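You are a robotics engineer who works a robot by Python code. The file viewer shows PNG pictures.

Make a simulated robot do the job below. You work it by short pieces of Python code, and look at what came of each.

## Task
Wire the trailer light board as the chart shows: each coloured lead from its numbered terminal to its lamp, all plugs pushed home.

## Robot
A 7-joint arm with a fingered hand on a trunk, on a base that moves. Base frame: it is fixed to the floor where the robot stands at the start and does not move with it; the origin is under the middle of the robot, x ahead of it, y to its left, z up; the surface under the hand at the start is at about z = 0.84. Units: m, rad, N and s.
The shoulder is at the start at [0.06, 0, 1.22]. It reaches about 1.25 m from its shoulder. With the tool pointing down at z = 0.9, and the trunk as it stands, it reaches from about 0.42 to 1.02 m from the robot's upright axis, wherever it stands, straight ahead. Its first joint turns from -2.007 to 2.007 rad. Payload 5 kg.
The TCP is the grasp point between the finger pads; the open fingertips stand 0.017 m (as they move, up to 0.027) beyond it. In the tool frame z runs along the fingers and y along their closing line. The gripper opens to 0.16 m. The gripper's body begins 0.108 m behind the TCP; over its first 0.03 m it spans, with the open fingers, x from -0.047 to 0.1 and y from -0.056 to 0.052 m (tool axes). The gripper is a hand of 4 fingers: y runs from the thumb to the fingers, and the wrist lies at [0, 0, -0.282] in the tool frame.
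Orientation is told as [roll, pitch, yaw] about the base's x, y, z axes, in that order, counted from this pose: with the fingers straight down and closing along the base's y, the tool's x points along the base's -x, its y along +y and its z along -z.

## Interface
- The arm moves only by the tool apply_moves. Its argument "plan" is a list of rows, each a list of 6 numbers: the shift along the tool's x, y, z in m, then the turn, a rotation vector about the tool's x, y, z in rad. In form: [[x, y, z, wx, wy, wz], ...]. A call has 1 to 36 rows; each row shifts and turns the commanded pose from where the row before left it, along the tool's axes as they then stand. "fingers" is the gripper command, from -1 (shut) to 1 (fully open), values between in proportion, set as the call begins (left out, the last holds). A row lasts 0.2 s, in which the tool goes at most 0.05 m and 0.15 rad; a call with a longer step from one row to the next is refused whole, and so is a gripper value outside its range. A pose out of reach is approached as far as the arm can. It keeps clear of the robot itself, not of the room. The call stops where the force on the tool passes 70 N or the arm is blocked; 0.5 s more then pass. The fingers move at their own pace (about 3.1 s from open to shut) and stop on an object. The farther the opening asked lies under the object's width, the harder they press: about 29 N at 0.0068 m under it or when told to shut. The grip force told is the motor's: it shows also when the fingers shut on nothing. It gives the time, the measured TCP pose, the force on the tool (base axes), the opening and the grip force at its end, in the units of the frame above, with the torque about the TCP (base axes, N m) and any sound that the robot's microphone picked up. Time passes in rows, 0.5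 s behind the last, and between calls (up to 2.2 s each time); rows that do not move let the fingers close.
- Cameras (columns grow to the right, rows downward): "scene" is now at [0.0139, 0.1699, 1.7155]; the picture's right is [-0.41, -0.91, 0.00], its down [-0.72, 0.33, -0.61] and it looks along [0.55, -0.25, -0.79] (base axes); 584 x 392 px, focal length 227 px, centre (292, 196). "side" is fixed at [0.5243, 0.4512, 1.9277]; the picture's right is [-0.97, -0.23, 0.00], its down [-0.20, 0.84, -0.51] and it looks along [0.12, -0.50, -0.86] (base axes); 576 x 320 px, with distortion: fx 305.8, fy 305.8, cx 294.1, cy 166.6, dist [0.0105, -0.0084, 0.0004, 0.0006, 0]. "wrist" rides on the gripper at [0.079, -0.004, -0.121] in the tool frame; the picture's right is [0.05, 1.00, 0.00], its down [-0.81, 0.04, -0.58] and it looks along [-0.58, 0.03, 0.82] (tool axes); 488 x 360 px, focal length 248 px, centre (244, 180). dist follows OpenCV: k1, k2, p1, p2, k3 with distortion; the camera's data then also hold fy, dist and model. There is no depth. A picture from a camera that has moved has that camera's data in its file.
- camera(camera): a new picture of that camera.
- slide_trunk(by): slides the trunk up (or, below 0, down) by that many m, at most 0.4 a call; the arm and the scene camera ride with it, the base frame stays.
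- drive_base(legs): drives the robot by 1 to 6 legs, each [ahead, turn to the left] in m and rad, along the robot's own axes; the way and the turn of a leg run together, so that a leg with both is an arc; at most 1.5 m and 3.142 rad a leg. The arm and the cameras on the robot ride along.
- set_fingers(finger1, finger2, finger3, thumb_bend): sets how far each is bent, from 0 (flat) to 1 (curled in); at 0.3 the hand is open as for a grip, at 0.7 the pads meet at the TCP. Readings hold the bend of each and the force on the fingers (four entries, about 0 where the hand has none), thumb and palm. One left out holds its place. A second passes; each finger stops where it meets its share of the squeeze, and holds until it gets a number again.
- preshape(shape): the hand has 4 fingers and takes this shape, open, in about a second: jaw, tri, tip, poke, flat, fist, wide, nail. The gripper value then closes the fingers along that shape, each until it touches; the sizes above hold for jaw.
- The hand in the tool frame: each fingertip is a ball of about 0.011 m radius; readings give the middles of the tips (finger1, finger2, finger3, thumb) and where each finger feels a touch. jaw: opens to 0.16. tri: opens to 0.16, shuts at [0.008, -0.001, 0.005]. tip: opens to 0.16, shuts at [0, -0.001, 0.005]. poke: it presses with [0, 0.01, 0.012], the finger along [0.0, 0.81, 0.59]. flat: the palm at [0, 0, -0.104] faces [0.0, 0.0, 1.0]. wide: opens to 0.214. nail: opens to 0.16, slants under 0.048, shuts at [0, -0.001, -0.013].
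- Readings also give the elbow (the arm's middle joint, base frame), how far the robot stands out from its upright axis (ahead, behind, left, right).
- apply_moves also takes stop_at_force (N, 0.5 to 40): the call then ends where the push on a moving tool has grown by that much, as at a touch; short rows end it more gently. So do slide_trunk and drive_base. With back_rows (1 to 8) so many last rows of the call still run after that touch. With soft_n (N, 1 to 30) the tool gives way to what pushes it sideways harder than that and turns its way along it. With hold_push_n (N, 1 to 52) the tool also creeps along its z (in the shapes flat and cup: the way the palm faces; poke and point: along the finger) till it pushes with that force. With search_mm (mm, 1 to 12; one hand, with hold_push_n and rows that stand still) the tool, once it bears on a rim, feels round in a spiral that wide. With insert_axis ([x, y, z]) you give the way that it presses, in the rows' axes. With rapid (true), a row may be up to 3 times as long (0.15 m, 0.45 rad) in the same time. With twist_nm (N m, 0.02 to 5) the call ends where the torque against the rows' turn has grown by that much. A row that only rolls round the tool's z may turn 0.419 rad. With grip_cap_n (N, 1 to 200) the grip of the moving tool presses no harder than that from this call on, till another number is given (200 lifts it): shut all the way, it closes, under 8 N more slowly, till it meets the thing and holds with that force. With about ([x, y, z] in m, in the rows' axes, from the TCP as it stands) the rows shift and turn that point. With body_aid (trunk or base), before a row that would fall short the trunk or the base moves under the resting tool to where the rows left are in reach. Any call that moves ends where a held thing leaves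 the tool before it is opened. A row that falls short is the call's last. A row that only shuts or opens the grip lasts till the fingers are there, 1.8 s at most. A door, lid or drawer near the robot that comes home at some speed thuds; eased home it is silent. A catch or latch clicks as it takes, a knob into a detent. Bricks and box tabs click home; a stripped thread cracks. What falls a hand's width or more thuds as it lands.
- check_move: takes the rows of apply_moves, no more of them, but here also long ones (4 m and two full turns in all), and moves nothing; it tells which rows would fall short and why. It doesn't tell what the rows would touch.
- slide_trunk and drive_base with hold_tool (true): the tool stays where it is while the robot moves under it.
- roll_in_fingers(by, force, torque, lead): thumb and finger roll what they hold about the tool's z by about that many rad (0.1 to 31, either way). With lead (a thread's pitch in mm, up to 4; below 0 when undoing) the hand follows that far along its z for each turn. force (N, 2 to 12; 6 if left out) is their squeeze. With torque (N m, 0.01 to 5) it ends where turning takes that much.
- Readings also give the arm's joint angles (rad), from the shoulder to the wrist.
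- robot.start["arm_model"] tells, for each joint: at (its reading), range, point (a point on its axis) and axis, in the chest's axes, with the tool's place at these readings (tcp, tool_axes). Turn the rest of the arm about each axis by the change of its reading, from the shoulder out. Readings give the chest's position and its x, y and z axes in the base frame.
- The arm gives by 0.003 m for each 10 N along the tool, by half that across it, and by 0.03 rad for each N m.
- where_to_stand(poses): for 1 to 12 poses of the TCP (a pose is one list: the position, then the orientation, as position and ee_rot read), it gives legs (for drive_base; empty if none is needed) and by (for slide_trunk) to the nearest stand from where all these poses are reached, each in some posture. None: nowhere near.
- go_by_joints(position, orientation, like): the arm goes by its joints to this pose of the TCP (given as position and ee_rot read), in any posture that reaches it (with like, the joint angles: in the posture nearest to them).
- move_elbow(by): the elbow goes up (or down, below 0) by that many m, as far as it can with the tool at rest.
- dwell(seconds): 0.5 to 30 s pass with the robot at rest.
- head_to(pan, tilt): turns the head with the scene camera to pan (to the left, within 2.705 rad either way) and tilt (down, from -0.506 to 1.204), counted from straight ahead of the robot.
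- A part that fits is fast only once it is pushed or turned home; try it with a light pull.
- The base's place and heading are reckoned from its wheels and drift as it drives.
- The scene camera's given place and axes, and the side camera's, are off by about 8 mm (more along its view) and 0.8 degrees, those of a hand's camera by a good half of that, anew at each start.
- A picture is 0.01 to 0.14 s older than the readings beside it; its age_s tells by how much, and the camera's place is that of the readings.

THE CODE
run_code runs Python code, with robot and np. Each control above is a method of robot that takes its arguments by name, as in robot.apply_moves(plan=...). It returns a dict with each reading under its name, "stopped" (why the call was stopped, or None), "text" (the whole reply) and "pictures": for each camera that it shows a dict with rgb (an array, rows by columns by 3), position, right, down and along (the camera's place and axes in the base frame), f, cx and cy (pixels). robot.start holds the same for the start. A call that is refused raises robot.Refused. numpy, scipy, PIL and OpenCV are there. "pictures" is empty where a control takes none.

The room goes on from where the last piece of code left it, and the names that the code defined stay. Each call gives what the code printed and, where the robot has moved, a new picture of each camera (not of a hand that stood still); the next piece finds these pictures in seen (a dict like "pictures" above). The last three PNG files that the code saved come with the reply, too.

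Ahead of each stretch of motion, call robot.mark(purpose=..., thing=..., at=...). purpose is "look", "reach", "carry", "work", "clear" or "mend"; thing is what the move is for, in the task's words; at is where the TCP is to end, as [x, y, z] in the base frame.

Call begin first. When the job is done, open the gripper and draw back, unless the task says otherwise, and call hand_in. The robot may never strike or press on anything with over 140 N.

Request:
begin()

```text
The code runs in /workdir/runs/start0.
t: 0.0
position: [0.6015, -0.2144, 1.1934]
ee_rot: [0.002, 0.002, 0.0]
force: [-1.1, 0.5, 0.6]
moment: [0.02, -0.03, 0.0]
finger_gap: 0.16
grasp_force: 0.1
shape: jaw
bend: [0.3, 0.3, 0.3, 0.3]
finger forces: [0.1, 0.1, 0.0, 0.1, 0.0, 0.0]
fingertips: [[0.0294, 0.0905, 0.0067], [0.0001, 0.0895, 0.0068], [-0.03, 0.0898, 0.0072], [0.0, -0.0921, 0.0038]]
joint angles: [0.595, 0.272, 0.26, 1.881, -0.08, 0.998, -1.871]
elbow: [0.2082, -0.0892, 1.6883]
trunk travel left (down, up): [-0.575, 0.415]
robot x, y, heading: [0.0025, 0.0031, 0.003]
stands out: [0.663, 0.31, 0.35, 0.35]
chest position: [0.0001, -0.0006, 1.22]
chest axes: [[1.0, 0.0, 0.0], [0.0, 1.0, 0.0], [0.0, 0.0, 1.0]]
head pan, tilt: [-0.424, 0.916]
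at 0 s; pictures: scene, wrist, side
```

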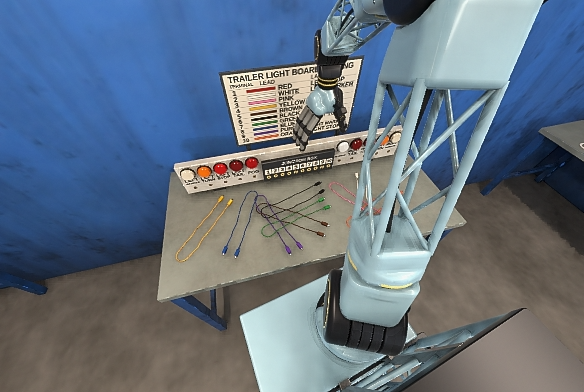

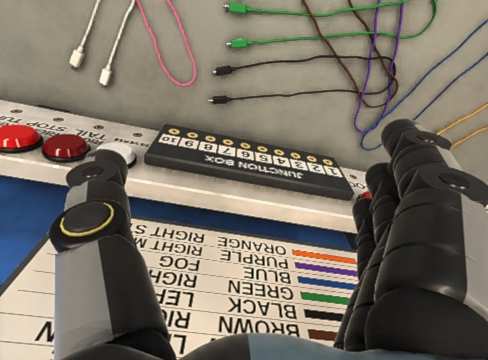

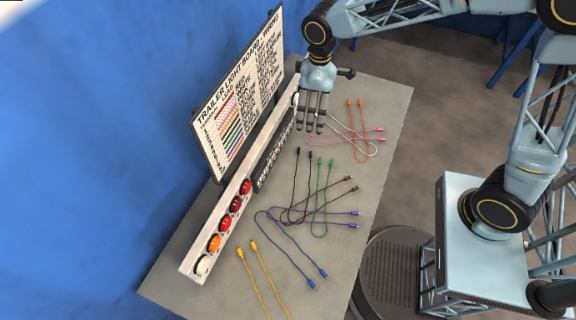

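```python
from PIL import Image
import cv2, json
print(robot.start.keys())
for k,v in robot.start['pictures'].items():
    print(k,{a:(b if a!='rgb' else b.shape) for a,b in v.items()})
def save(img,name,s=3,box=None):
    if box is not None:
        x0,y0,x1,y1=box; img=img[y0:y1,x0:x1]
    Image.fromarray(img).resize((int(img.shape[1]*s),int(img.shape[0]*s)),Image.LANCZOS).save(name)
P=robot.start['pictures']
save(P['scene']['rgb'],'a.png',5,(160,40,460,300))
save(P['side']['rgb'],'b.png',4,(130,0,430,320))
save(P['wrist']['rgb'][::-1,::-1].copy(),'c.png',3)
print(robot.start['arm_model'])
print(robot.start['text'])
```

```text
dict_keys(['stopped', 'text', 't', 'position', 'ee_rot', 'force', 'moment', 'finger_gap', 'grasp_force', 'shape', 'bend', 'finger forces', 'fingertips', 'joint angles', 'elbow', 'trunk travel left (down, up)', 'robot x, y, heading', 'stands out', 'chest position', 'chest axes', 'head pan, tilt', 'pictures', 'arm_model'])
scene {'position': array([0.0139, 0.1699, 1.7155]), 'right': array([-0.4109, -0.9117,  0.    ]), 'down': array([-0.7233,  0.3261, -0.6087]), 'along': array([ 0.5549, -0.2501, -0.7934]), 'f': 227.4, 'cx': 292.0, 'cy': 196.0, 'age_s': 0.118, 'rgb': (392, 584, 3)}
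wrist {'position': array([ 0.5231, -0.2176,  1.3154]), 'right': array([-0.0503,  0.9988,  0.001 ]), 'down': array([0.8146, 0.0404, 0.5787]), 'along': array([ 0.5779,  0.03  , -0.8155]), 'f': 247.7, 'cx': 244.0, 'cy': 180.0, 'age_s': 0.118, 'rgb': (360, 488, 3)}
side {'position': array([0.5243, 0.4512, 1.9277]), 'right': array([-0.9731, -0.2304,  0.    ]), 'down': array([-0.1984,  0.8377, -0.5089]), 'along': array([ 0.1173, -0.4952, -0.8609]), 'f': 305.8, 'cx': 294.1, 'cy': 166.6, 'fy': 305.8, 'dist': array([ 0.0105, -0.0084,  0.0004,  0.0006,  0.    ]), 'model': 'radial', 'age_s': 0.101, 'rgb': (320, 576, 3)}
{'at': [0.59516, 0.27157, 0.25953, 1.88234, -0.08063, 0.99746, -1.87187], 'range': [[-1.95477, 1.95477], [-0.31416, 2.70526], [-2.56563, 2.56563], [0.03491, 2.56563], [-2.86234, 2.86234], [-2.00713, 2.00713], [-3.00197, 3.00197]], 'point': [[0.06, 0.0, -0.1], [0.06, 0.0, 0.0], [0.0932, -0.0225, 0.1443], [0.2104, -0.0884, 0.4697], [0.35, -0.1354, 0.426], [0.6015, -0.2133, 0.2561], [0.6016, -0.2132, 0.1861]], 'axis': [[0.0, 0.0, -1.0], [0.5607, 0.828, 0.0], [0.2221, -0.1504, 0.9633], [0.3372, 0.9389, 0.0688], [0.8027, -0.2486, -0.542], [0.2965, 0.955, 0.0012], [0.0007, 0.0011, -1.0]], 'slides': [False, False, False, False, False, False, False], 'tcp': [0.6017, -0.213, -0.0256], 'tool_axes': [[-1.0, 0.0, -0.0007], [0.0, 1.0, 0.0011], [0.0007, 0.0011, -1.0]]}
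t: 0.0
position: [0.6015, -0.2144, 1.1934]
ee_rot: [0.002, 0.002, 0.0]
force: [-1.1, 0.5, 0.6]
moment: [0.02, -0.03, 0.0]
finger_gap: 0.16
grasp_force: 0.1
shape: jaw
bend: [0.3, 0.3, 0.3, 0.3]
finger forces: [0.1, 0.1, 0.0, 0.1, 0.0, 0.0]
fingertips: [[0.0294, 0.0905, 0.0067], [0.0001, 0.0895, 0.0068], [-0.03, 0.0898, 0.0072], [0.0, -0.0921, 0.0038]]
joint angles: [0.595, 0.272, 0.26, 1.881, -0.08, 0.998, -1.871]
elbow: [0.2082, -0.0892, 1.6883]
trunk travel left (down, up): [-0.575, 0.415]
robot x, y, heading: [0.0025, 0.0031, 0.003]
stands out: [0.663, 0.31, 0.35, 0.35]
chest position: [0.0001, -0.0006, 1.22]
chest axes: [[1.0, 0.0, 0.0], [0.0, 1.0, 0.0], [0.0, 0.0, 1.0]]
head pan, tilt: [-0.424, 0.916]
at 0 s; pictures: a.png, b.png, c.png
```

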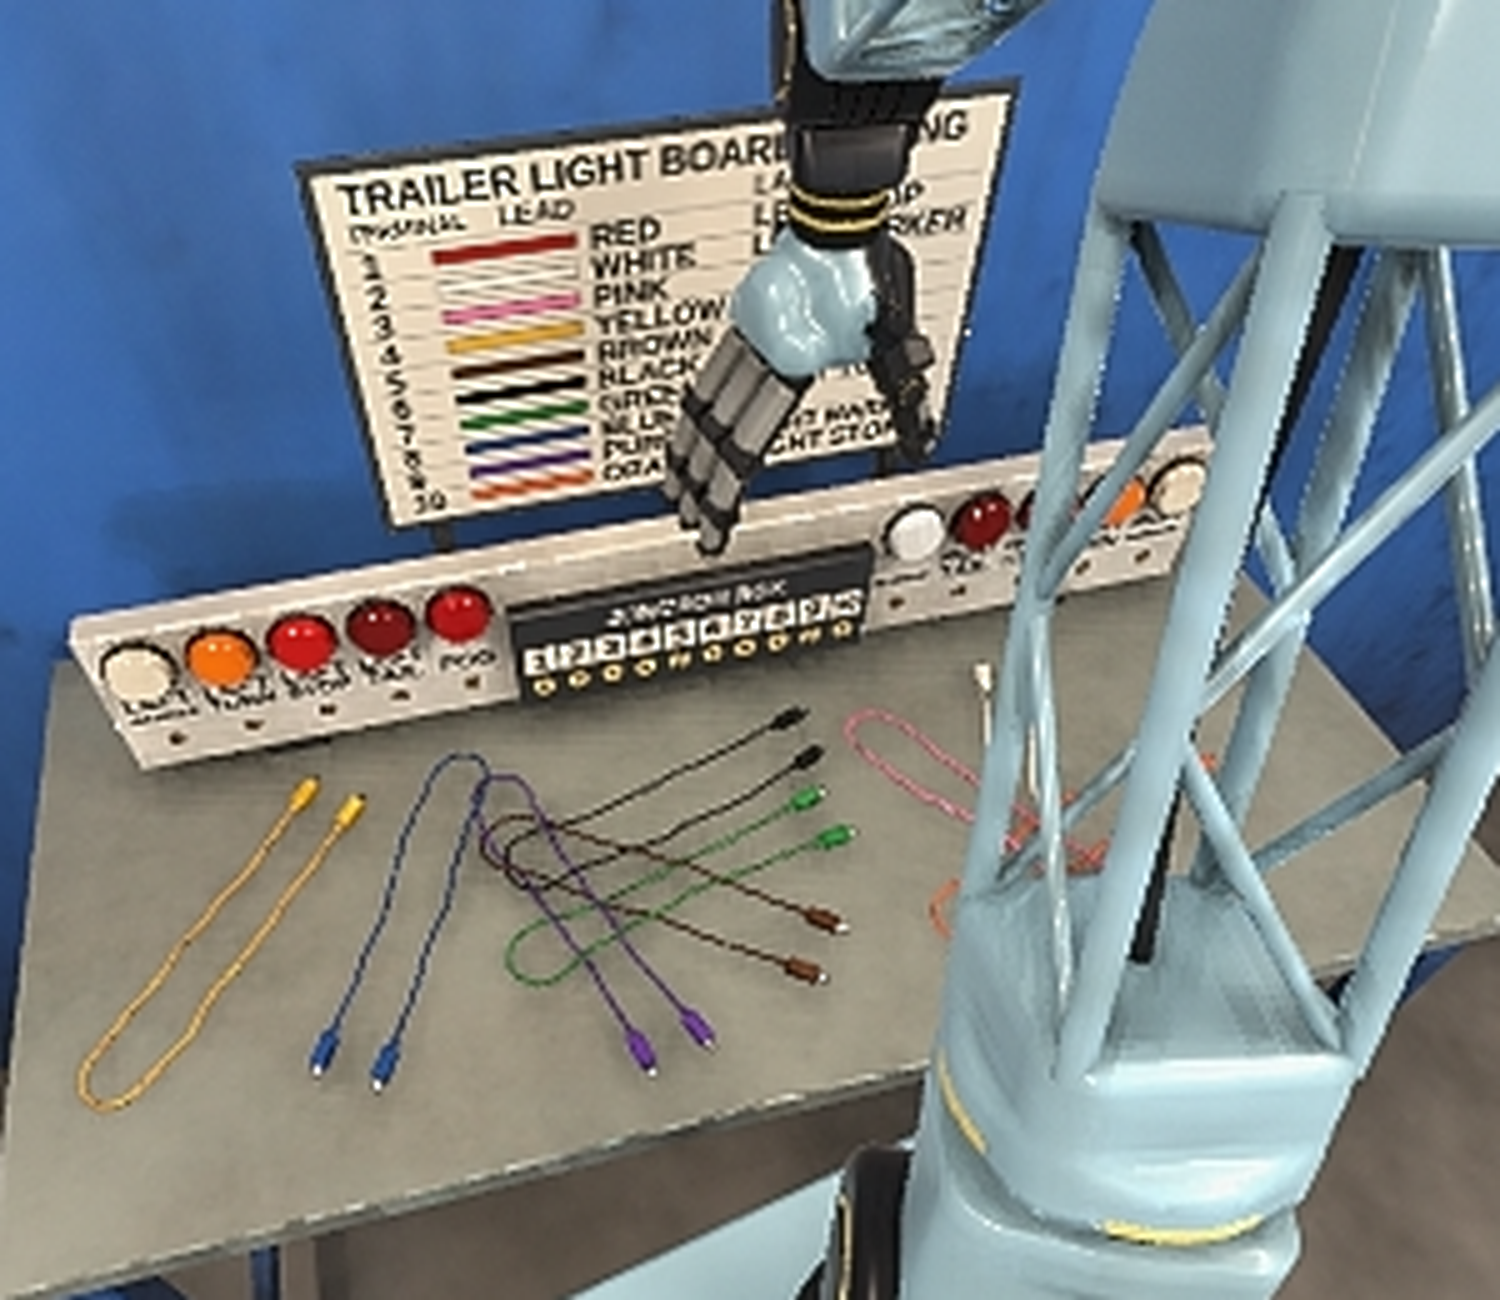

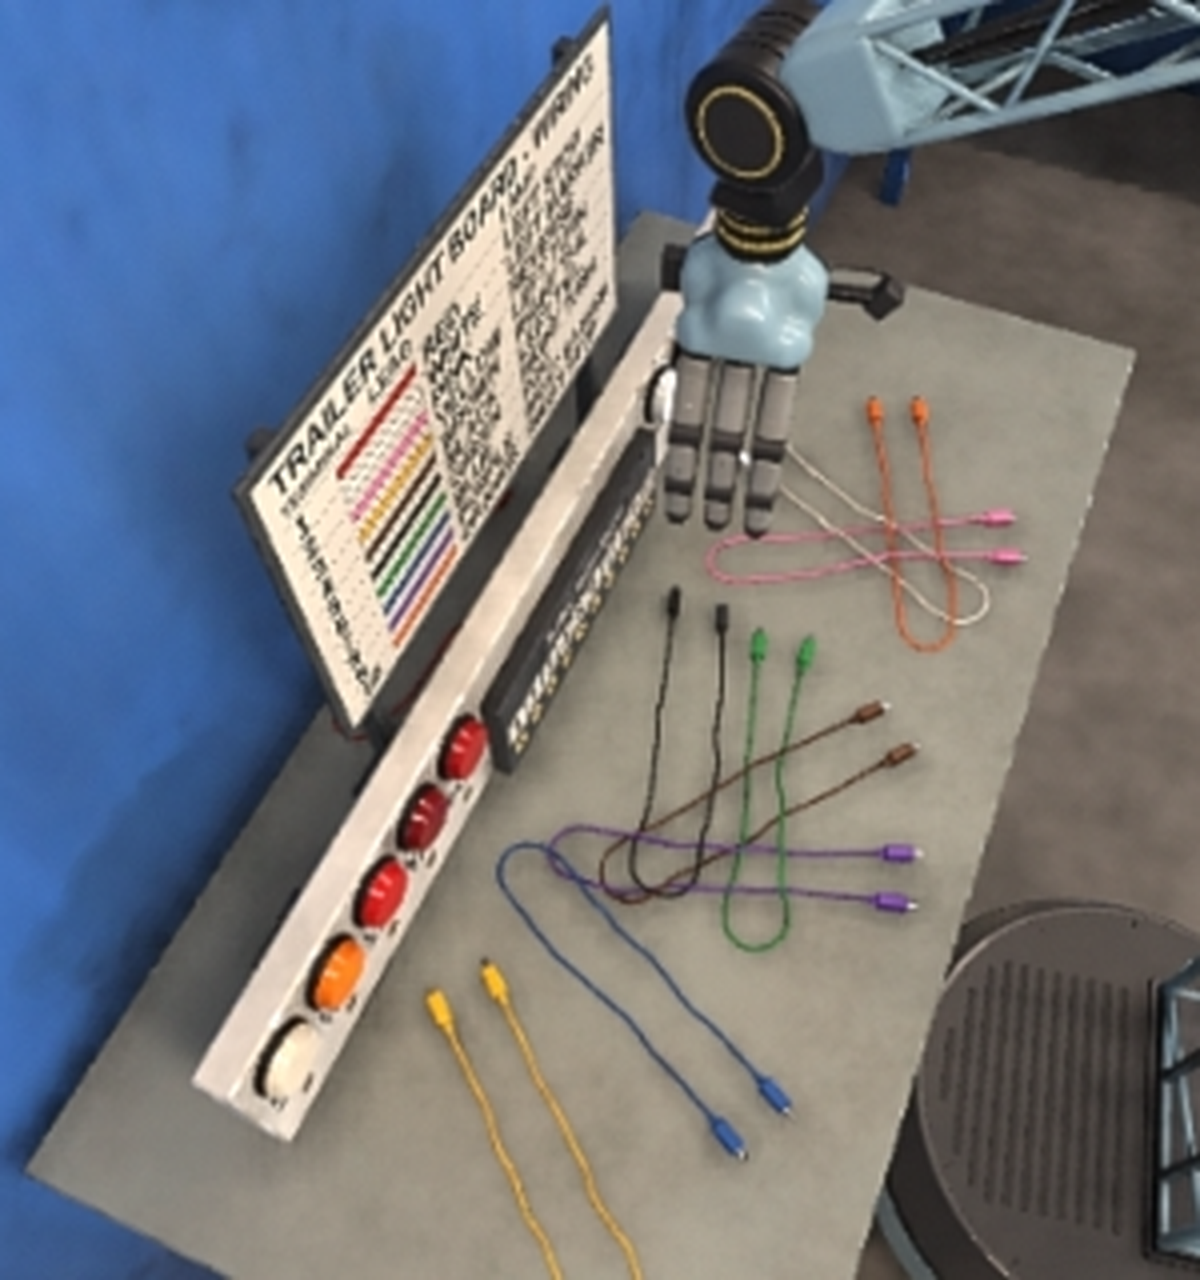

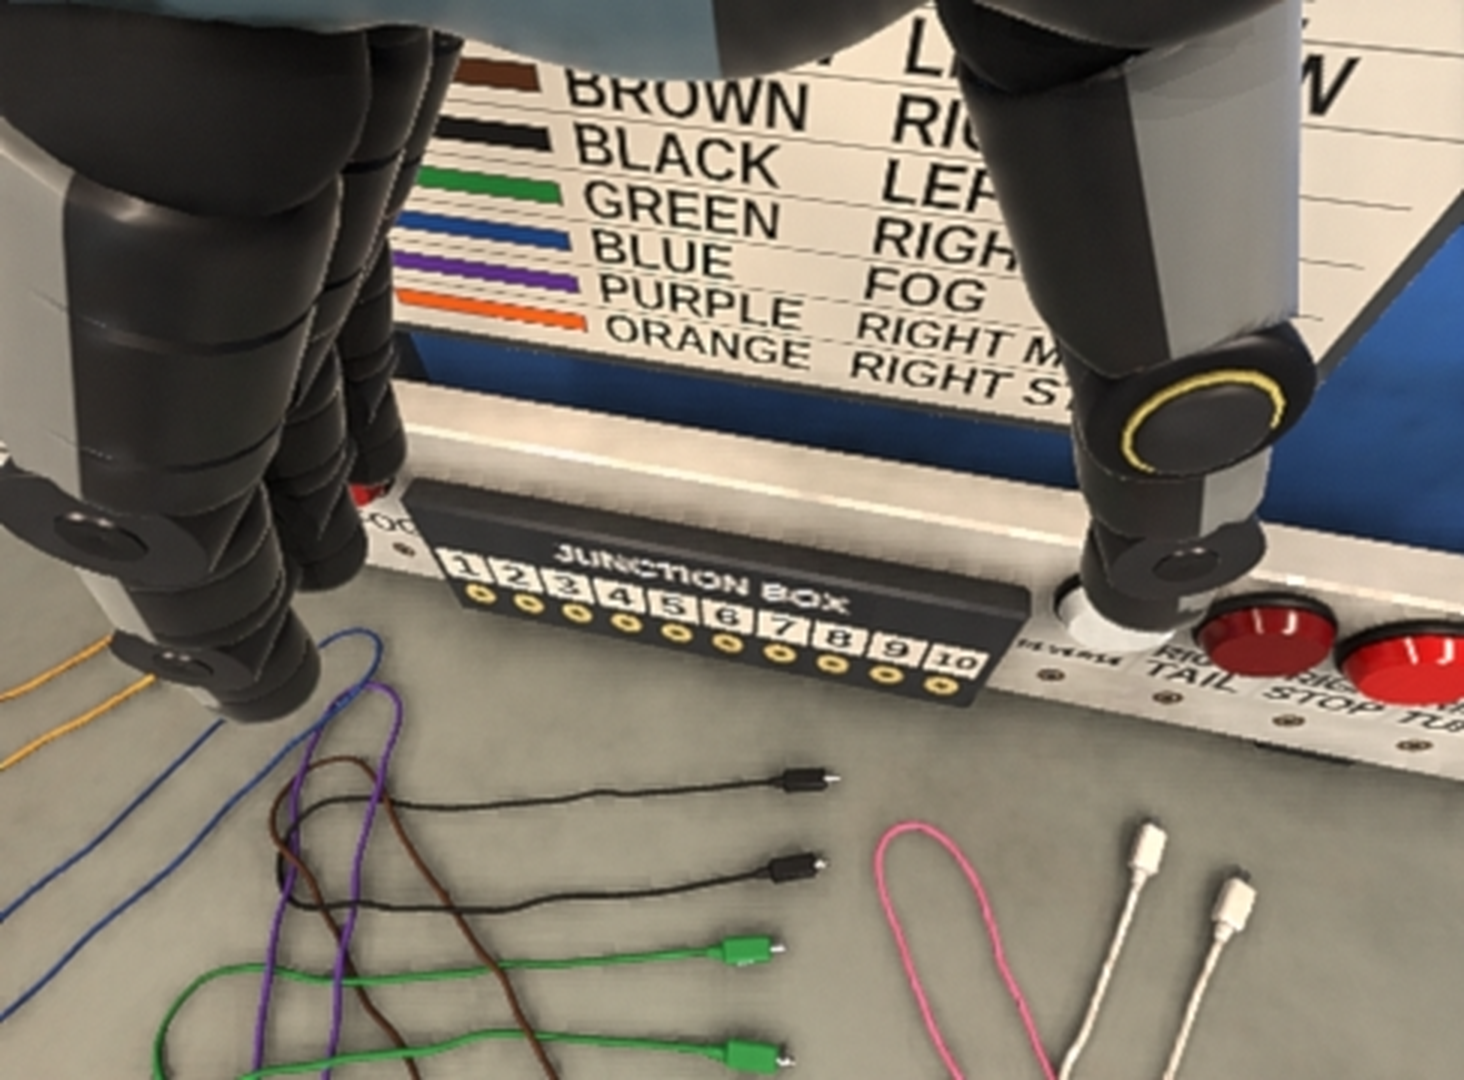

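```python
from scipy.spatial.transform import Rotation as Rot
from scipy.optimize import least_squares
def ray(c,u,v):
    if 'dist' in c:
        K=np.array([[c['f'],0,c['cx']],[0,c.get('fy',c['f']),c['cy']],[0,0,1]])
        x,y=cv2.undistortPoints(np.array([[[u,v]]],float),K,np.array(c['dist']))[0,0]
    else:
        x=(u-c['cx'])/c['f']; y=(v-c['cy'])/c['f']
    d=x*np.array(c['right'])+y*np.array(c['down'])+np.array(c['along'])
    return np.array(c['position']),d/np.linalg.norm(d)
def proj(c,p):
    p=np.atleast_2d(p)-c['position']
    z=p@c['along']; x=p@c['right']/z; y=p@c['down']/z
    if 'dist' in c:
        k1,k2,p1,p2,k3=c['dist']; r2=x*x+y*y; s=1+k1*r2+k2*r2*r2+k3*r2**3
        x,y=x*s+2*p1*x*y+p2*(r2+2*x*x), y*s+p1*(r2+2*y*y)+2*p2*x*y
    return np.c_[c['cx']+c['f']*x,c['cy']+c.get('fy',c['f'])*y].squeeze()
def onz(c,u,v,z):
    o,d=ray(c,u,v); return o+d*(z-o[2])/d[2]
def tri(obs):
    A=np.zeros((3,3));b=np.zeros(3)
    for c,u,v in obs:
        o,d=ray(c,u,v); M=np.eye(3)-np.outer(d,d); A+=M; b+=M@o
    p=np.linalg.solve(A,b)
    return p,[np.round(proj(c,p)-[u,v],1).tolist() for c,u,v in obs]
np.set_printoptions(precision=4,suppress=True,linewidth=160)
S=lambda x,y:(P['scene'],160+x/5,40+y/5)
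D=lambda x,y:(P['side'],130+x/4,y/4)
W=lambda x,y:(P['wrist'],488-x/3,360-y/3)
pts={'blackA':[S(790,719),D(674,603),W(803,779)],'blackB':[S(808,757),D(721,618),W(793,867)],
'greenA':[S(806,799),D(758,646),W(746,950)],'greenB':[S(833,838),D(806,654),W(752,1056)],
'brownA':[S(823,919),D(868,713)],'brownB':[S(804,969),D(900,755)],
'purpA':[S(697,1027),D(898,853)],'purpB':[S(641,1049),D(891,902)],
'blueA':[S(386,1063),D(772,1094)],'blueB':[S(325,1050),D(728,1136)],
'yelA':[S(305,793),D(439,1007)],'yelB':[S(350,811),D(494,981)],
't1':[S(545,686),W(481,594),D(523,745)],'t10':[S(843,628),W(940,685)],'t5':[S(680,660),W(677,631)],
'fog':[S(473,683),W(403,548)],'rev':[S(897,603),W(1050,676)],'rtail':[S(958,591),W(1167,698)],
'boardBL':[S(143,769),D(291,1141)],'boardTLf':[S(76,640),D(232,1108)],'boardTLb':[S(72,622),D(194,1083)],
'chartTL':[S(298,164),D(236,492)],'chartTR':[S(1020,78),D(608,5)],'chartBL':[S(388,540),D(352,738)],
'tabBL':[S(55,662),D(27,1170)],'boxBL':[S(524,708),D(508,772),W(464,609)],
}
for k,o in pts.items(): print(k,*tri(o))
save(P['side']['rgb'],'a.png',10,(195,100,305,220))
save(P['scene']['rgb'],'b.png',10,(165,135,285,205))
save(P['wrist']['rgb'][::-1,::-1].copy(),'c.png',6,(240,180,488,360))
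```

```text
blackA [ 0.6737 -0.2659  0.816 ] [[-1.9, -1.5], [0.2, 1.0], [-4.6, -4.9]]
blackB [ 0.6201 -0.2591  0.815 ] [[-1.7, -1.3], [0.2, 1.0], [-4.7, -4.6]]
greenA [ 0.5734 -0.2315  0.8165] [[-1.7, -1.4], [0.4, 1.3], [-5.0, -4.6]]
greenB [ 0.5228 -0.236   0.8115] [[-1.4, -1.3], [0.2, 1.4], [-4.8, -4.7]]
brownA [ 0.4483 -0.1949  0.7929] [[0.3, -0.4], [0.0, 0.5]]
brownB [ 0.4092 -0.1531  0.7939] [[0.3, -0.4], [0.0, 0.6]]
purpA [ 0.3967 -0.0411  0.7989] [[0.6, -0.8], [0.2, 1.1]]
purpB [0.3968 0.0119 0.8022] [[0.7, -0.8], [0.2, 1.2]]
blueA [0.4744 0.2136 0.8036] [[1.0, -1.1], [0.4, 1.8]]
blueB [0.5052 0.2576 0.8075] [[1.0, -1.1], [0.4, 1.8]]
yelA [0.7848 0.2086 0.8054] [[0.8, -0.8], [0.2, 1.5]]
yelB [0.7431 0.1739 0.8066] [[0.7, -0.7], [0.2, 1.3]]
t1 [ 0.7704 -0.0374  0.8755] [[-1.3, -1.9], [-2.1, -4.4], [0.4, 0.4]]
t10 [ 0.7269 -0.352   0.8596] [[-2.1, -0.7], [-4.6, -4.3]]
t5 [ 0.7483 -0.1742  0.873 ] [[-1.7, -1.5], [-2.4, -5.3]]
fog [0.8016 0.0269 0.8778] [[-1.2, -1.9], [-1.3, -5.1]]
rev [ 0.748  -0.4348  0.8416] [[-2.1, -0.2], [-5.1, -3.1]]
rtail [ 0.7495 -0.5235  0.8201] [[-1.5, 0.3], [-4.6, -1.3]]
boardBL [0.8679 0.3489 0.8206] [[0.8, -0.7], [0.2, 1.6]]
boardTLf [0.8656 0.3487 0.999 ] [[-0.3, 0.3], [-0.0, -0.6]]
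boardTLb [0.8975 0.3444 0.9968] [[0.8, -0.8], [0.1, 1.7]]
chartTL [0.8772 0.0588 1.3457] [[0.4, -0.6], [0.0, 1.0]]
chartTR [ 0.7866 -0.4856  1.3441] [[-0.2, 0.3], [0.0, -0.5]]
chartBL [0.8813 0.0557 1.0049] [[1.0, -1.2], [0.2, 2.1]]
tabBL [1.0902 0.4204 0.7921] [[0.7, -0.6], [0.1, 1.5]]
boxBL [ 0.779  -0.0162  0.8452] [[-1.1, -2.1], [1.2, 1.5], [-2.8, -2.6]]
at 0 s; pictures: a.png, b.png, c.png
```

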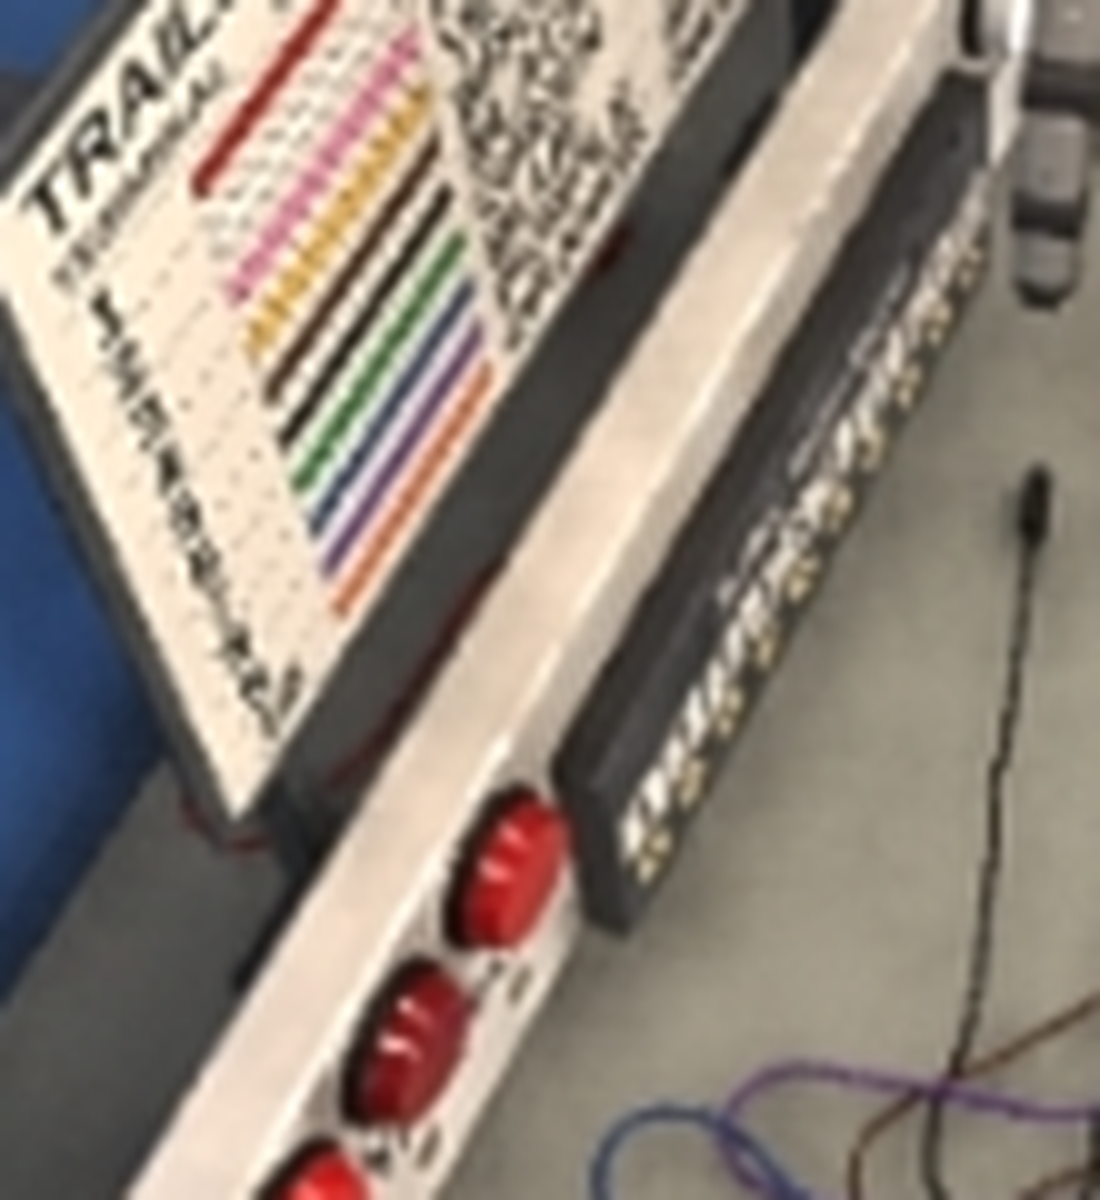

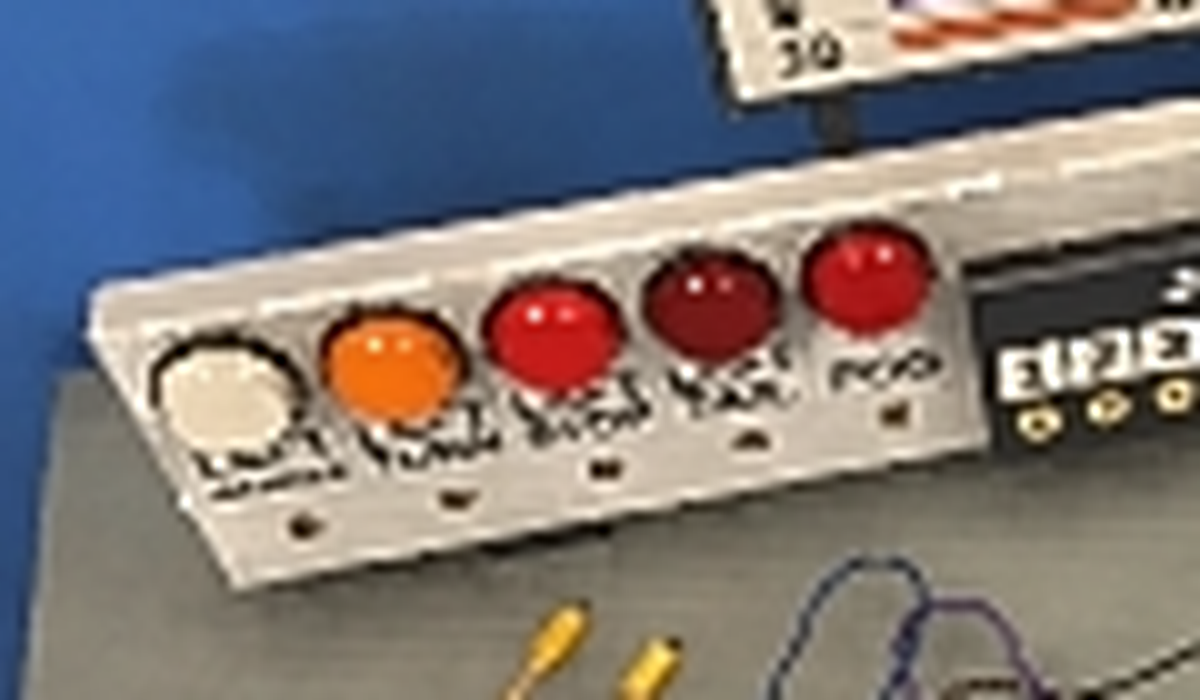

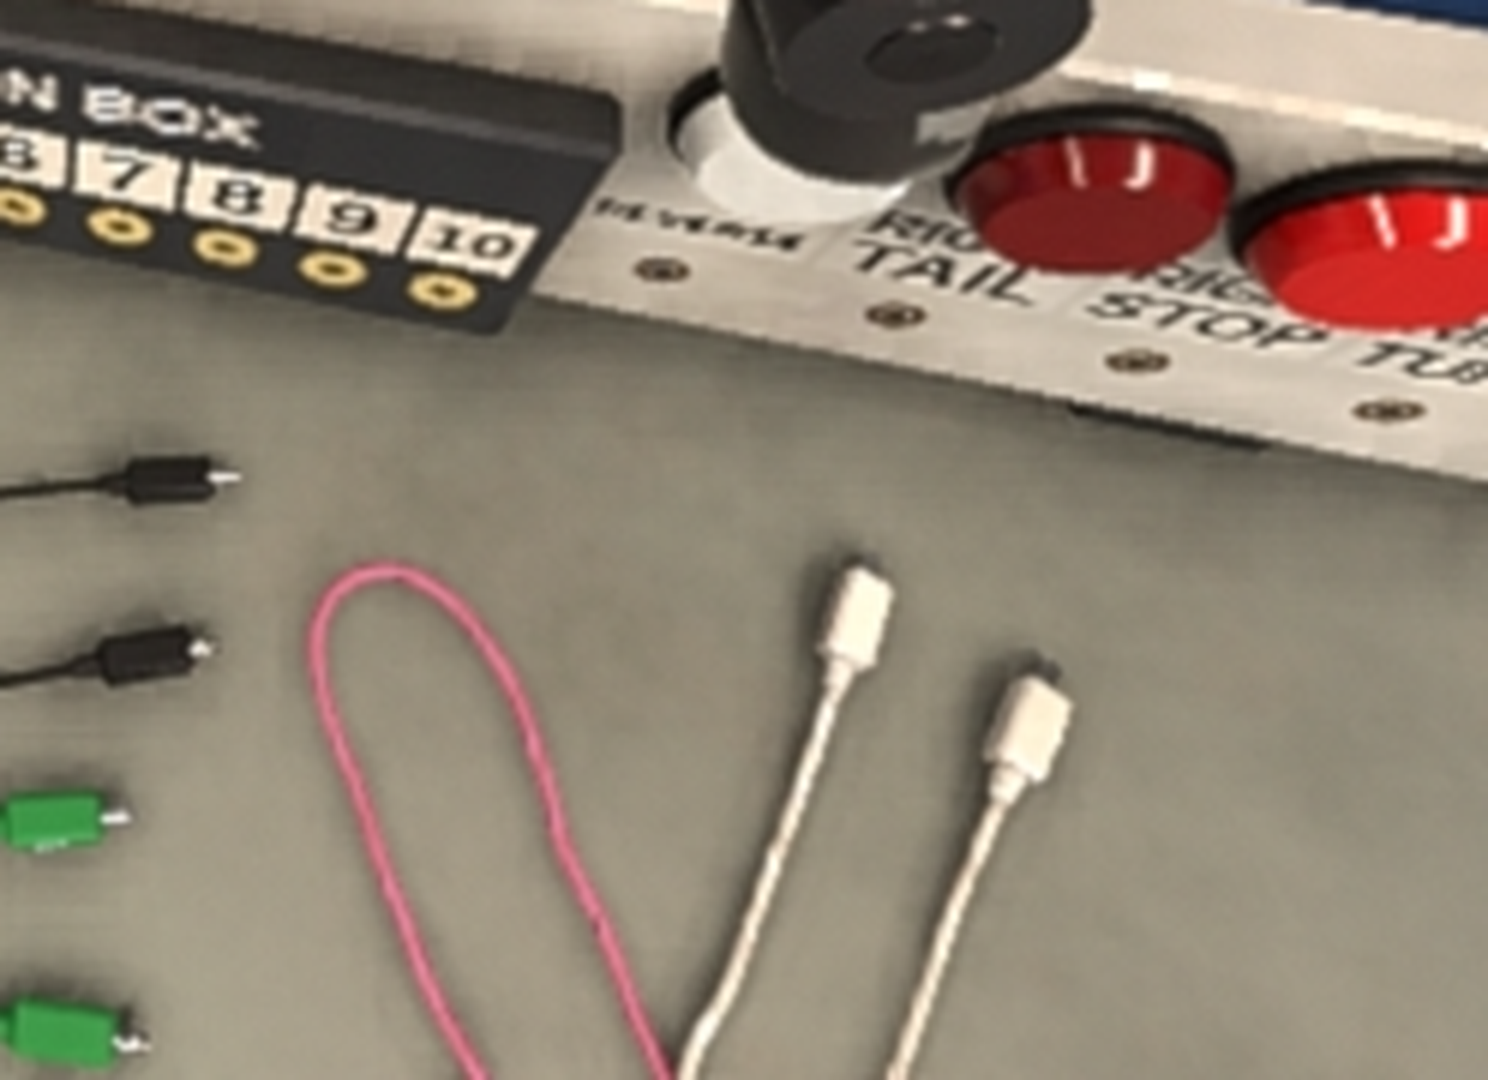

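```python
import time
def adj(c,e):
    c=dict(c); R=np.c_[c['right'],c['down'],c['along']]
    c['position']=np.array(c['position'])+R@e[:3]
    R=R@Rot.from_rotvec(e[3:6]).as_matrix()
    c['right'],c['down'],c['along']=R.T
    return c
names=list(pts)
cam_of=lambda c:[k for k in P if P[k] is c][0]
flat=[k for k in names if k[-1] in 'AB' and not k.startswith(('board','chart','tab','box'))]
def res(x):
    E={'scene':x[0:6],'side':x[6:12],'wrist':x[12:18]}
    C={k:adj(P[k],E[k]) for k in E}
    X=dict(zip(names,x[20:].reshape(-1,3)))
    r=[]
    for k in E:
        s=0.55 if k=='wrist' else 1
        r+=list(E[k][:3]/(s*np.array([.005,.005,.01])))+list(E[k][3:]/(s*.009))
    for k in names:
        for c,u,v in pts[k]: r+=list((proj(C[cam_of(c)],X[k])-[u,v])/0.5)
    for k in flat: r.append((X[k][2]-x[18])/0.001)
    for k in ['t1','t5','t10','fog','rev','rtail']: r.append((X[k][2]-x[19])/0.002)
    return np.array(r)
x0=np.r_[np.zeros(18),.82,.87,np.concatenate([tri(pts[k])[0] for k in names])]
s=least_squares(res,x0,loss='soft_l1')
print(s.cost,s.x[:18].reshape(3,6),s.x[18:20])
X0=dict(zip(names,s.x[20:].reshape(-1,3)))
for k in names: print(k,X0[k])
E0={'scene':s.x[0:6],'side':s.x[6:12],'wrist':s.x[12:18]}
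C0={k:adj(P[k],E0[k]) for k in E0}
zt=s.x[18]
for n,(x,y) in dict(orA=(875,410),orB=(920,410),pinkA=(996,517),pinkB=(1006,557),tabFR=(1135,350),tabBR=(640,212),tabF=(860,1270),redloop=(335,730),red1=(385,712),red2=(455,630),redplug=(505,500)).items():
    print(n,onz(C0['side'],130+x/4,y/4,zt))
for n,(x,y) in dict(wA=(1147,848),wB=(1233,902)).items(): print(n,onz(C0['wrist'],488-x/3,360-y/3,zt))
```

```text
17.71568808393596 [[ 0.0006 -0.002   0.0132  0.0126 -0.0119 -0.0008]
 [-0.002   0.002  -0.0062 -0.0003  0.0003 -0.0029]
 [-0.0002 -0.0009 -0.0032  0.0013 -0.0017  0.0005]] [0.8333 0.8829]
blackA [ 0.6746 -0.2568  0.8333]
blackB [ 0.6211 -0.2503  0.8332]
greenA [ 0.5753 -0.2235  0.8334]
greenB [ 0.5254 -0.2281  0.833 ]
brownA [ 0.4513 -0.173   0.8332]
brownB [ 0.4135 -0.1334  0.8332]
purpA [ 0.4016 -0.0275  0.8333]
purpB [0.4019 0.0229 0.8334]
blueA [0.4772 0.2186 0.8332]
blueB [0.5078 0.2613 0.8334]
yelA [0.7812 0.2151 0.8333]
yelB [0.7407 0.181  0.8334]
t1 [ 0.774  -0.034   0.8824]
t10 [ 0.7224 -0.3393  0.8831]
t5 [ 0.7525 -0.1704  0.8827]
fog [0.8089 0.0301 0.8829]
rev [ 0.732  -0.4097  0.883 ]
rtail [ 0.7206 -0.4794  0.883 ]
boardBL [0.8619 0.3526 0.8489]
boardTLf [0.8627 0.3549 1.0105]
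boardTLb [0.8925 0.3482 1.0174]
chartTL [0.8762 0.0655 1.3544]
chartTR [ 0.7849 -0.4662  1.3552]
chartBL [0.8763 0.0651 1.0277]
tabBL [1.0766 0.4235 0.8257]
boxBL [ 0.7805 -0.0121  0.8522]
orA [ 0.504  -0.5807  0.8333]
orB [ 0.452  -0.5932  0.8333]
pinkA [ 0.3488 -0.4541  0.8333]
pinkB [ 0.3329 -0.4012  0.8333]
tabFR [ 0.2077 -0.7522  0.8333]
tabBR [ 0.8598 -0.8553  0.8333]
tabF [0.3834 0.336  0.8333]
redloop [ 0.9731 -0.0267  0.8333]
red1 [ 0.931  -0.058   0.8333]
red2 [ 0.8927 -0.1689  0.8333]
redplug [ 0.8924 -0.3483  0.8333]
wA [ 0.6427 -0.4685  0.8333]
wB [ 0.6144 -0.5112  0.8333]
at 0 s; pictures: none, as the robot has not moved
```

```python
def gam(img,g=0.6): return (255*(img/255.)**g).astype(np.uint8)
save(gam(P['scene']['rgb'],0.7),'a.png',2.5)
save(gam(P['side']['rgb'],0.7),'b.png',2.5)
save(gam(P['side']['rgb'],0.5),'c.png',10,(195,100,305,220))
```

```text
at 0 s; pictures: a.png, b.png, c.png
```

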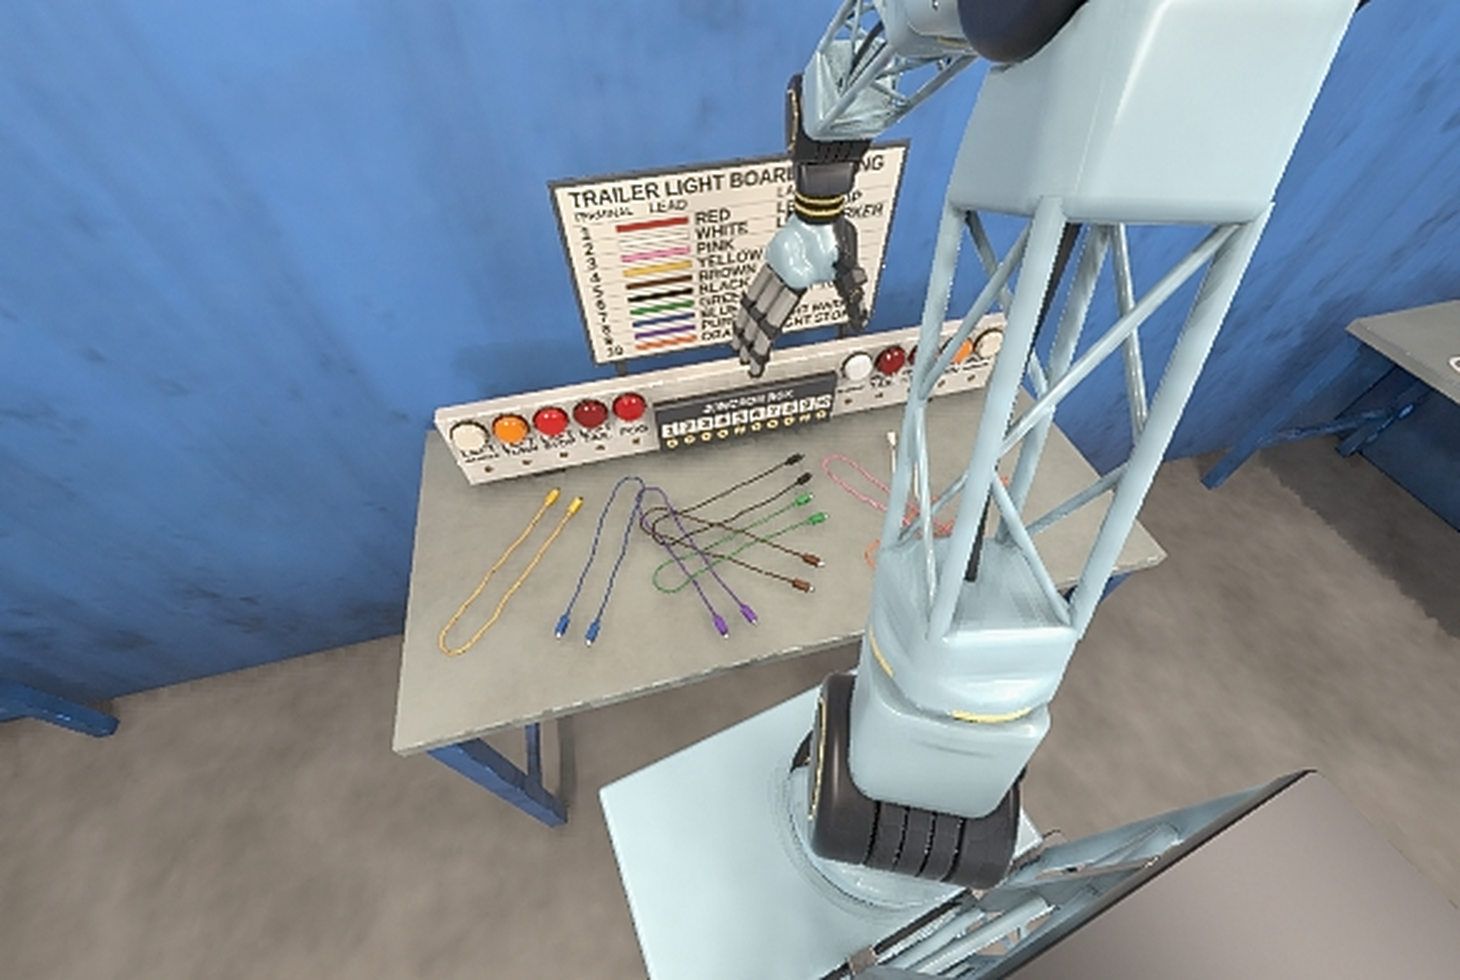

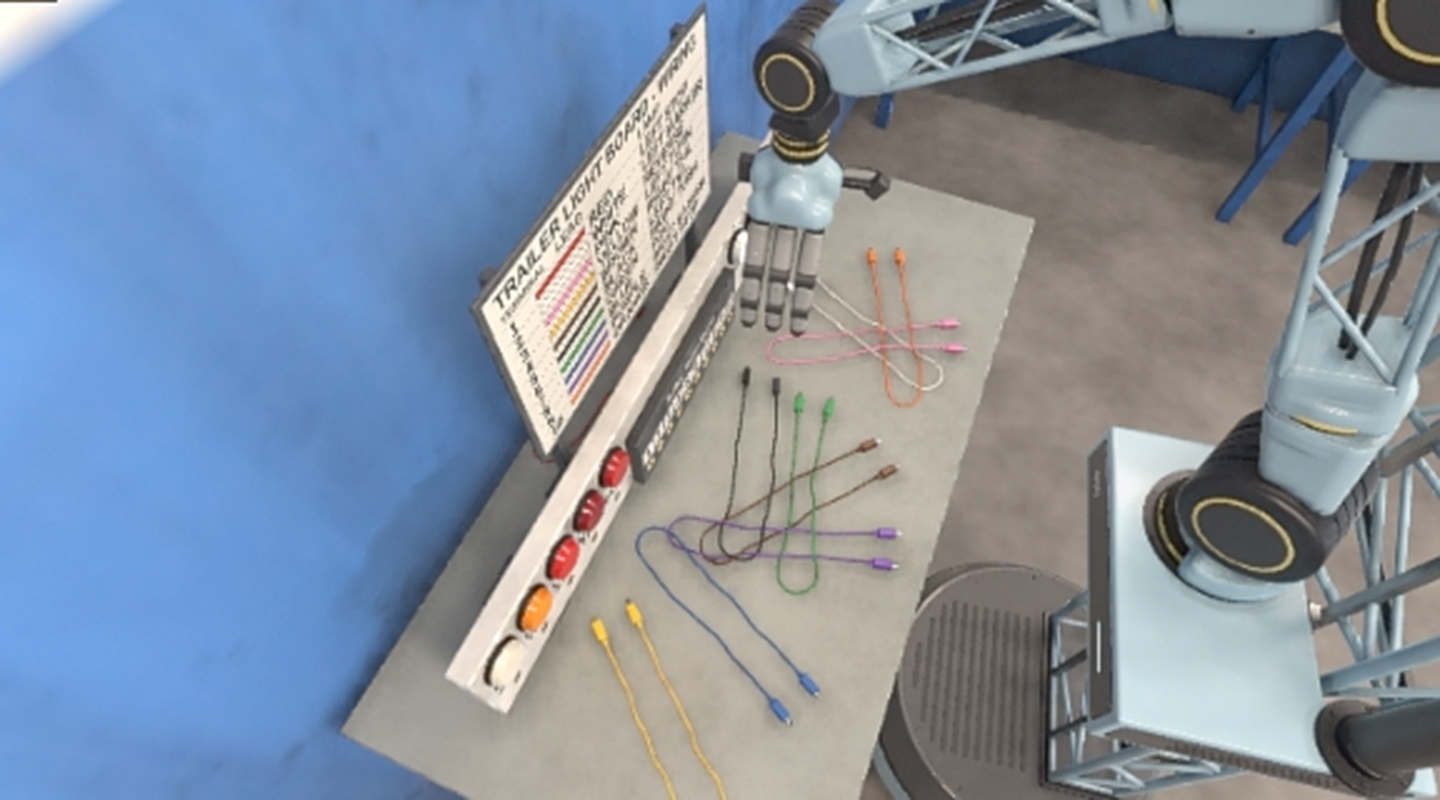

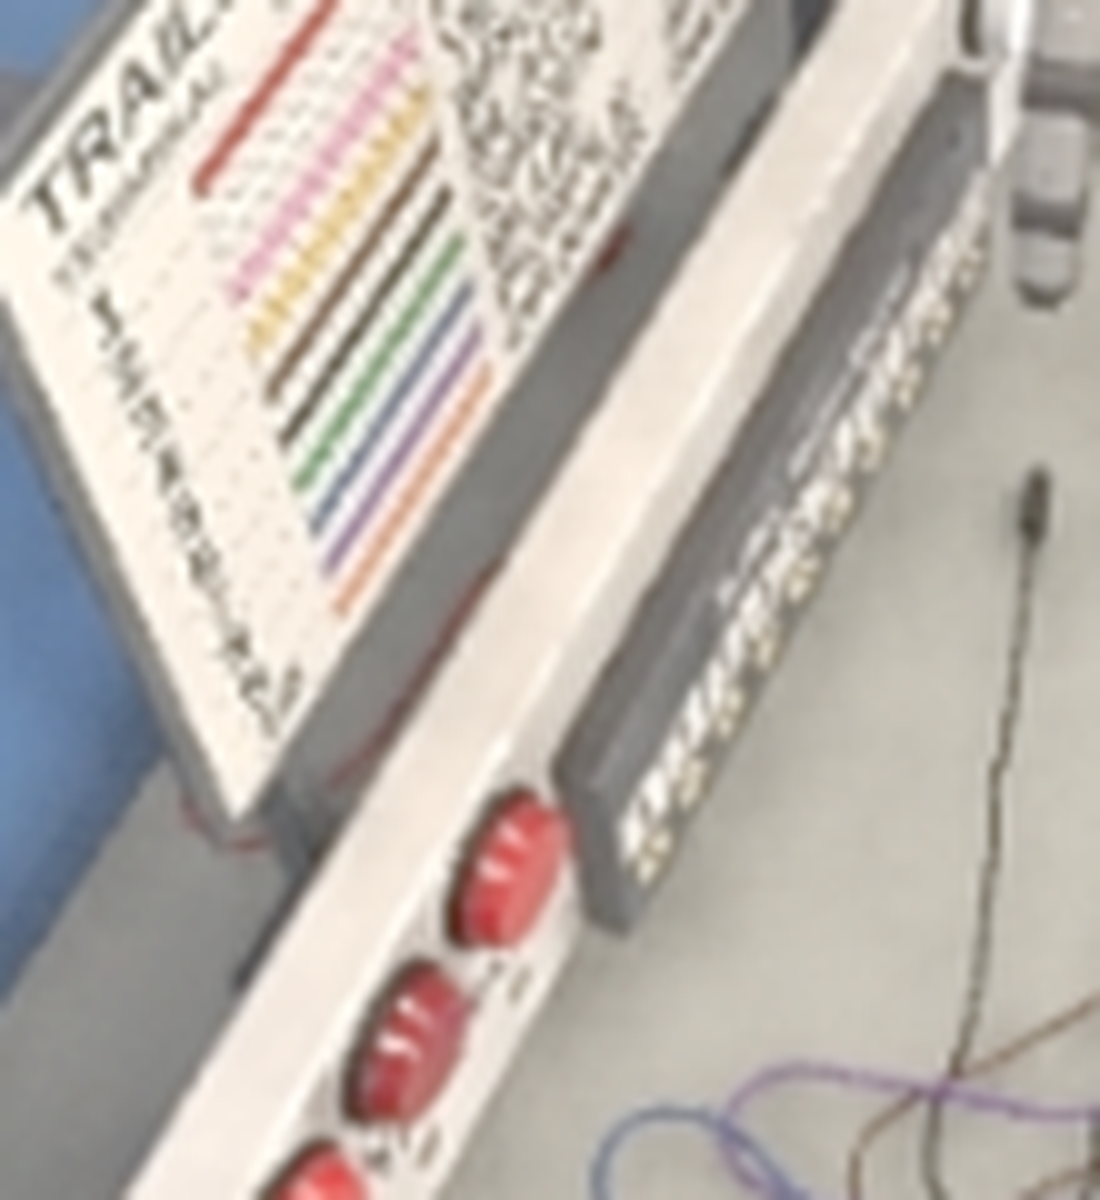

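```python
ang=-np.radians(9.7)
bn=np.array([np.cos(ang),np.sin(ang),0]); bl=np.array([-np.sin(ang),np.cos(ang),0])
O=(X0['fog']+X0['rev'])/2; O[2]=0
B=lambda p:np.array([(p-O)@bn,(p-O)@bl,p[2]])
for n,(x,y,z) in dict(w1=(120,698,0),w2=(400,635,0),w3=(1150,470,0),w4=(1205,455,0),tBL=(428,432,.826),tFL=(394,748,.826),tFR=(1166,556,.826),lfoot=(113,733,0),rfoot=(1208,487,0),tfoot=(558,824,0),rt=(1347,328,.826)).items():
    p=onz(C0['scene'],x/2.5,y/2.5,z); print(n,p,B(p))
for k in names: print(k,B(X0[k]))
for n,(x,y) in dict(redloop=(335,730),red1=(385,712),red2=(455,630),redplug=(505,500),tabBR=(640,212)).items():
    print(n,B(onz(C0['side'],130+x/4,y/4,zt)))
print(B(np.zeros(3)))
```

```text
w1 [1.2816 1.6228 0.    ] [0.1984 1.8728 0.    ]
w2 [1.1506 0.8381 0.    ] [0.2015 1.0773 0.    ]
w3 [ 0.6776 -1.8956 -0.    ] [ 0.1959 -1.6971 -0.    ]
w4 [ 0.6455 -2.1571  0.    ] [ 0.2083 -1.9602  0.    ]
tBL [1.0726 0.4227 0.826 ] [0.1946 0.6546 0.826 ]
tFL [0.4224 0.5334 0.826 ] [-0.4649  0.6542  0.826 ]
tFR [ 0.2018 -0.759   0.826 ] [-0.4647 -0.6569  0.826 ]
lfoot [1.1714 1.6206 0.    ] [0.0902 1.8521 0.    ]
rfoot [ 0.5263 -2.0258  0.    ] [ 0.0687 -1.8509  0.    ]
tfoot [0.4243 0.497  0.    ] [-0.457   0.6186  0.    ]
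rt [ 0.4988 -1.7234  0.826 ] [-0.0094 -1.5574  0.826 ]
blackA [-0.0832 -0.0822  0.8333]
blackB [-0.1371 -0.0848  0.8332]
greenA [-0.1867 -0.0661  0.8334]
greenB [-0.2351 -0.0791  0.833 ]
brownA [-0.3175 -0.0372  0.8332]
brownB [-0.3614 -0.0045  0.8332]
purpA [-0.3909  0.0979  0.8333]
purpB [-0.3991  0.1475  0.8334]
blueA [-0.3579  0.3532  0.8332]
blueB [-0.3349  0.4004  0.8334]
yelA [-0.0577  0.4009  0.8333]
yelB [-0.0918  0.3604  0.8334]
t1 [-0.0228  0.1542  0.8824]
t10 [-0.0222 -0.1555  0.8831]
t5 [-0.021   0.0161  0.8827]
fog [0.0009 0.2232 0.8829]
rev [-0.0009 -0.2232  0.883 ]
rtail [-0.0003 -0.2938  0.883 ]
boardBL [-0.0013  0.5501  0.8489]
boardTLf [-0.0009  0.5524  1.0105]
boardTLb [0.0296 0.5509 1.0174]
chartTL [0.0612 0.2695 1.3544]
chartTR [ 0.0608 -0.27    1.3552]
chartBL [0.0614 0.2691 1.0277]
tabBL [0.1985 0.6561 0.8257]
boxBL [-0.0201  0.1768  0.8522]
redloop [0.1722 0.1949 0.8333]
red1 [0.136  0.1569 0.8333]
red2 [0.117  0.0412 0.8333]
redplug [ 0.1468 -0.1357  0.8333]
tabBR [ 0.2002 -0.6409  0.8333]
[-0.7914  0.0573  0.    ]
at 0 s; pictures: none, as the robot has not moved
```

```python
robot.mark(purpose="reach",thing="yellow lead's plug",at=[0.741,0.181,0.84])
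r=robot.preshape(shape='tip')
print(r['text'])
def cams(which=('scene','side','wrist')):
    out={}
    for k in which:
        q=robot.camera(camera=k); out[k]=q['pictures'][k]
    return out
Q=cams()
save(Q['side']['rgb'],'a.png',7,(270,0,380,150))
save(Q['scene']['rgb'],'b.png',7,(270,20,380,170))
```

```text
t: 0.9
position: [0.6015, -0.2144, 1.1934]
ee_rot: [0.002, 0.002, 0.0]
force: [-0.1, -0.7, 0.3]
moment: [0.01, -0.02, -0.01]
finger_gap: 0.16
grasp_force: 0.0
shape: tip
bend: [0.02, 0.3, 0.02, 0.25]
finger forces: [0.0, 0.0, 0.1, 0.0, 0.0, 0.1]
fingertips: [[0.0302, 0.1241, -0.0135], [0.0001, 0.0895, 0.0068], [-0.0292, 0.1243, -0.0142], [0.0002, -0.0935, 0.0042]]
joint angles: [0.595, 0.272, 0.26, 1.881, -0.08, 0.998, -1.873]
elbow: [0.2082, -0.0892, 1.6883]
trunk travel left (down, up): [-0.575, 0.415]
robot x, y, heading: [0.0025, 0.0031, 0.003]
stands out: [0.663, 0.31, 0.35, 0.35]
chest position: [0.0001, -0.0006, 1.22]
chest axes: [[1.0, 0.0, 0.0], [0.0, 1.0, 0.0], [0.0, 0.0, 1.0]]
head pan, tilt: [-0.424, 0.916]
at 1 s; pictures: scene, wrist, side, a.png, b.png
```

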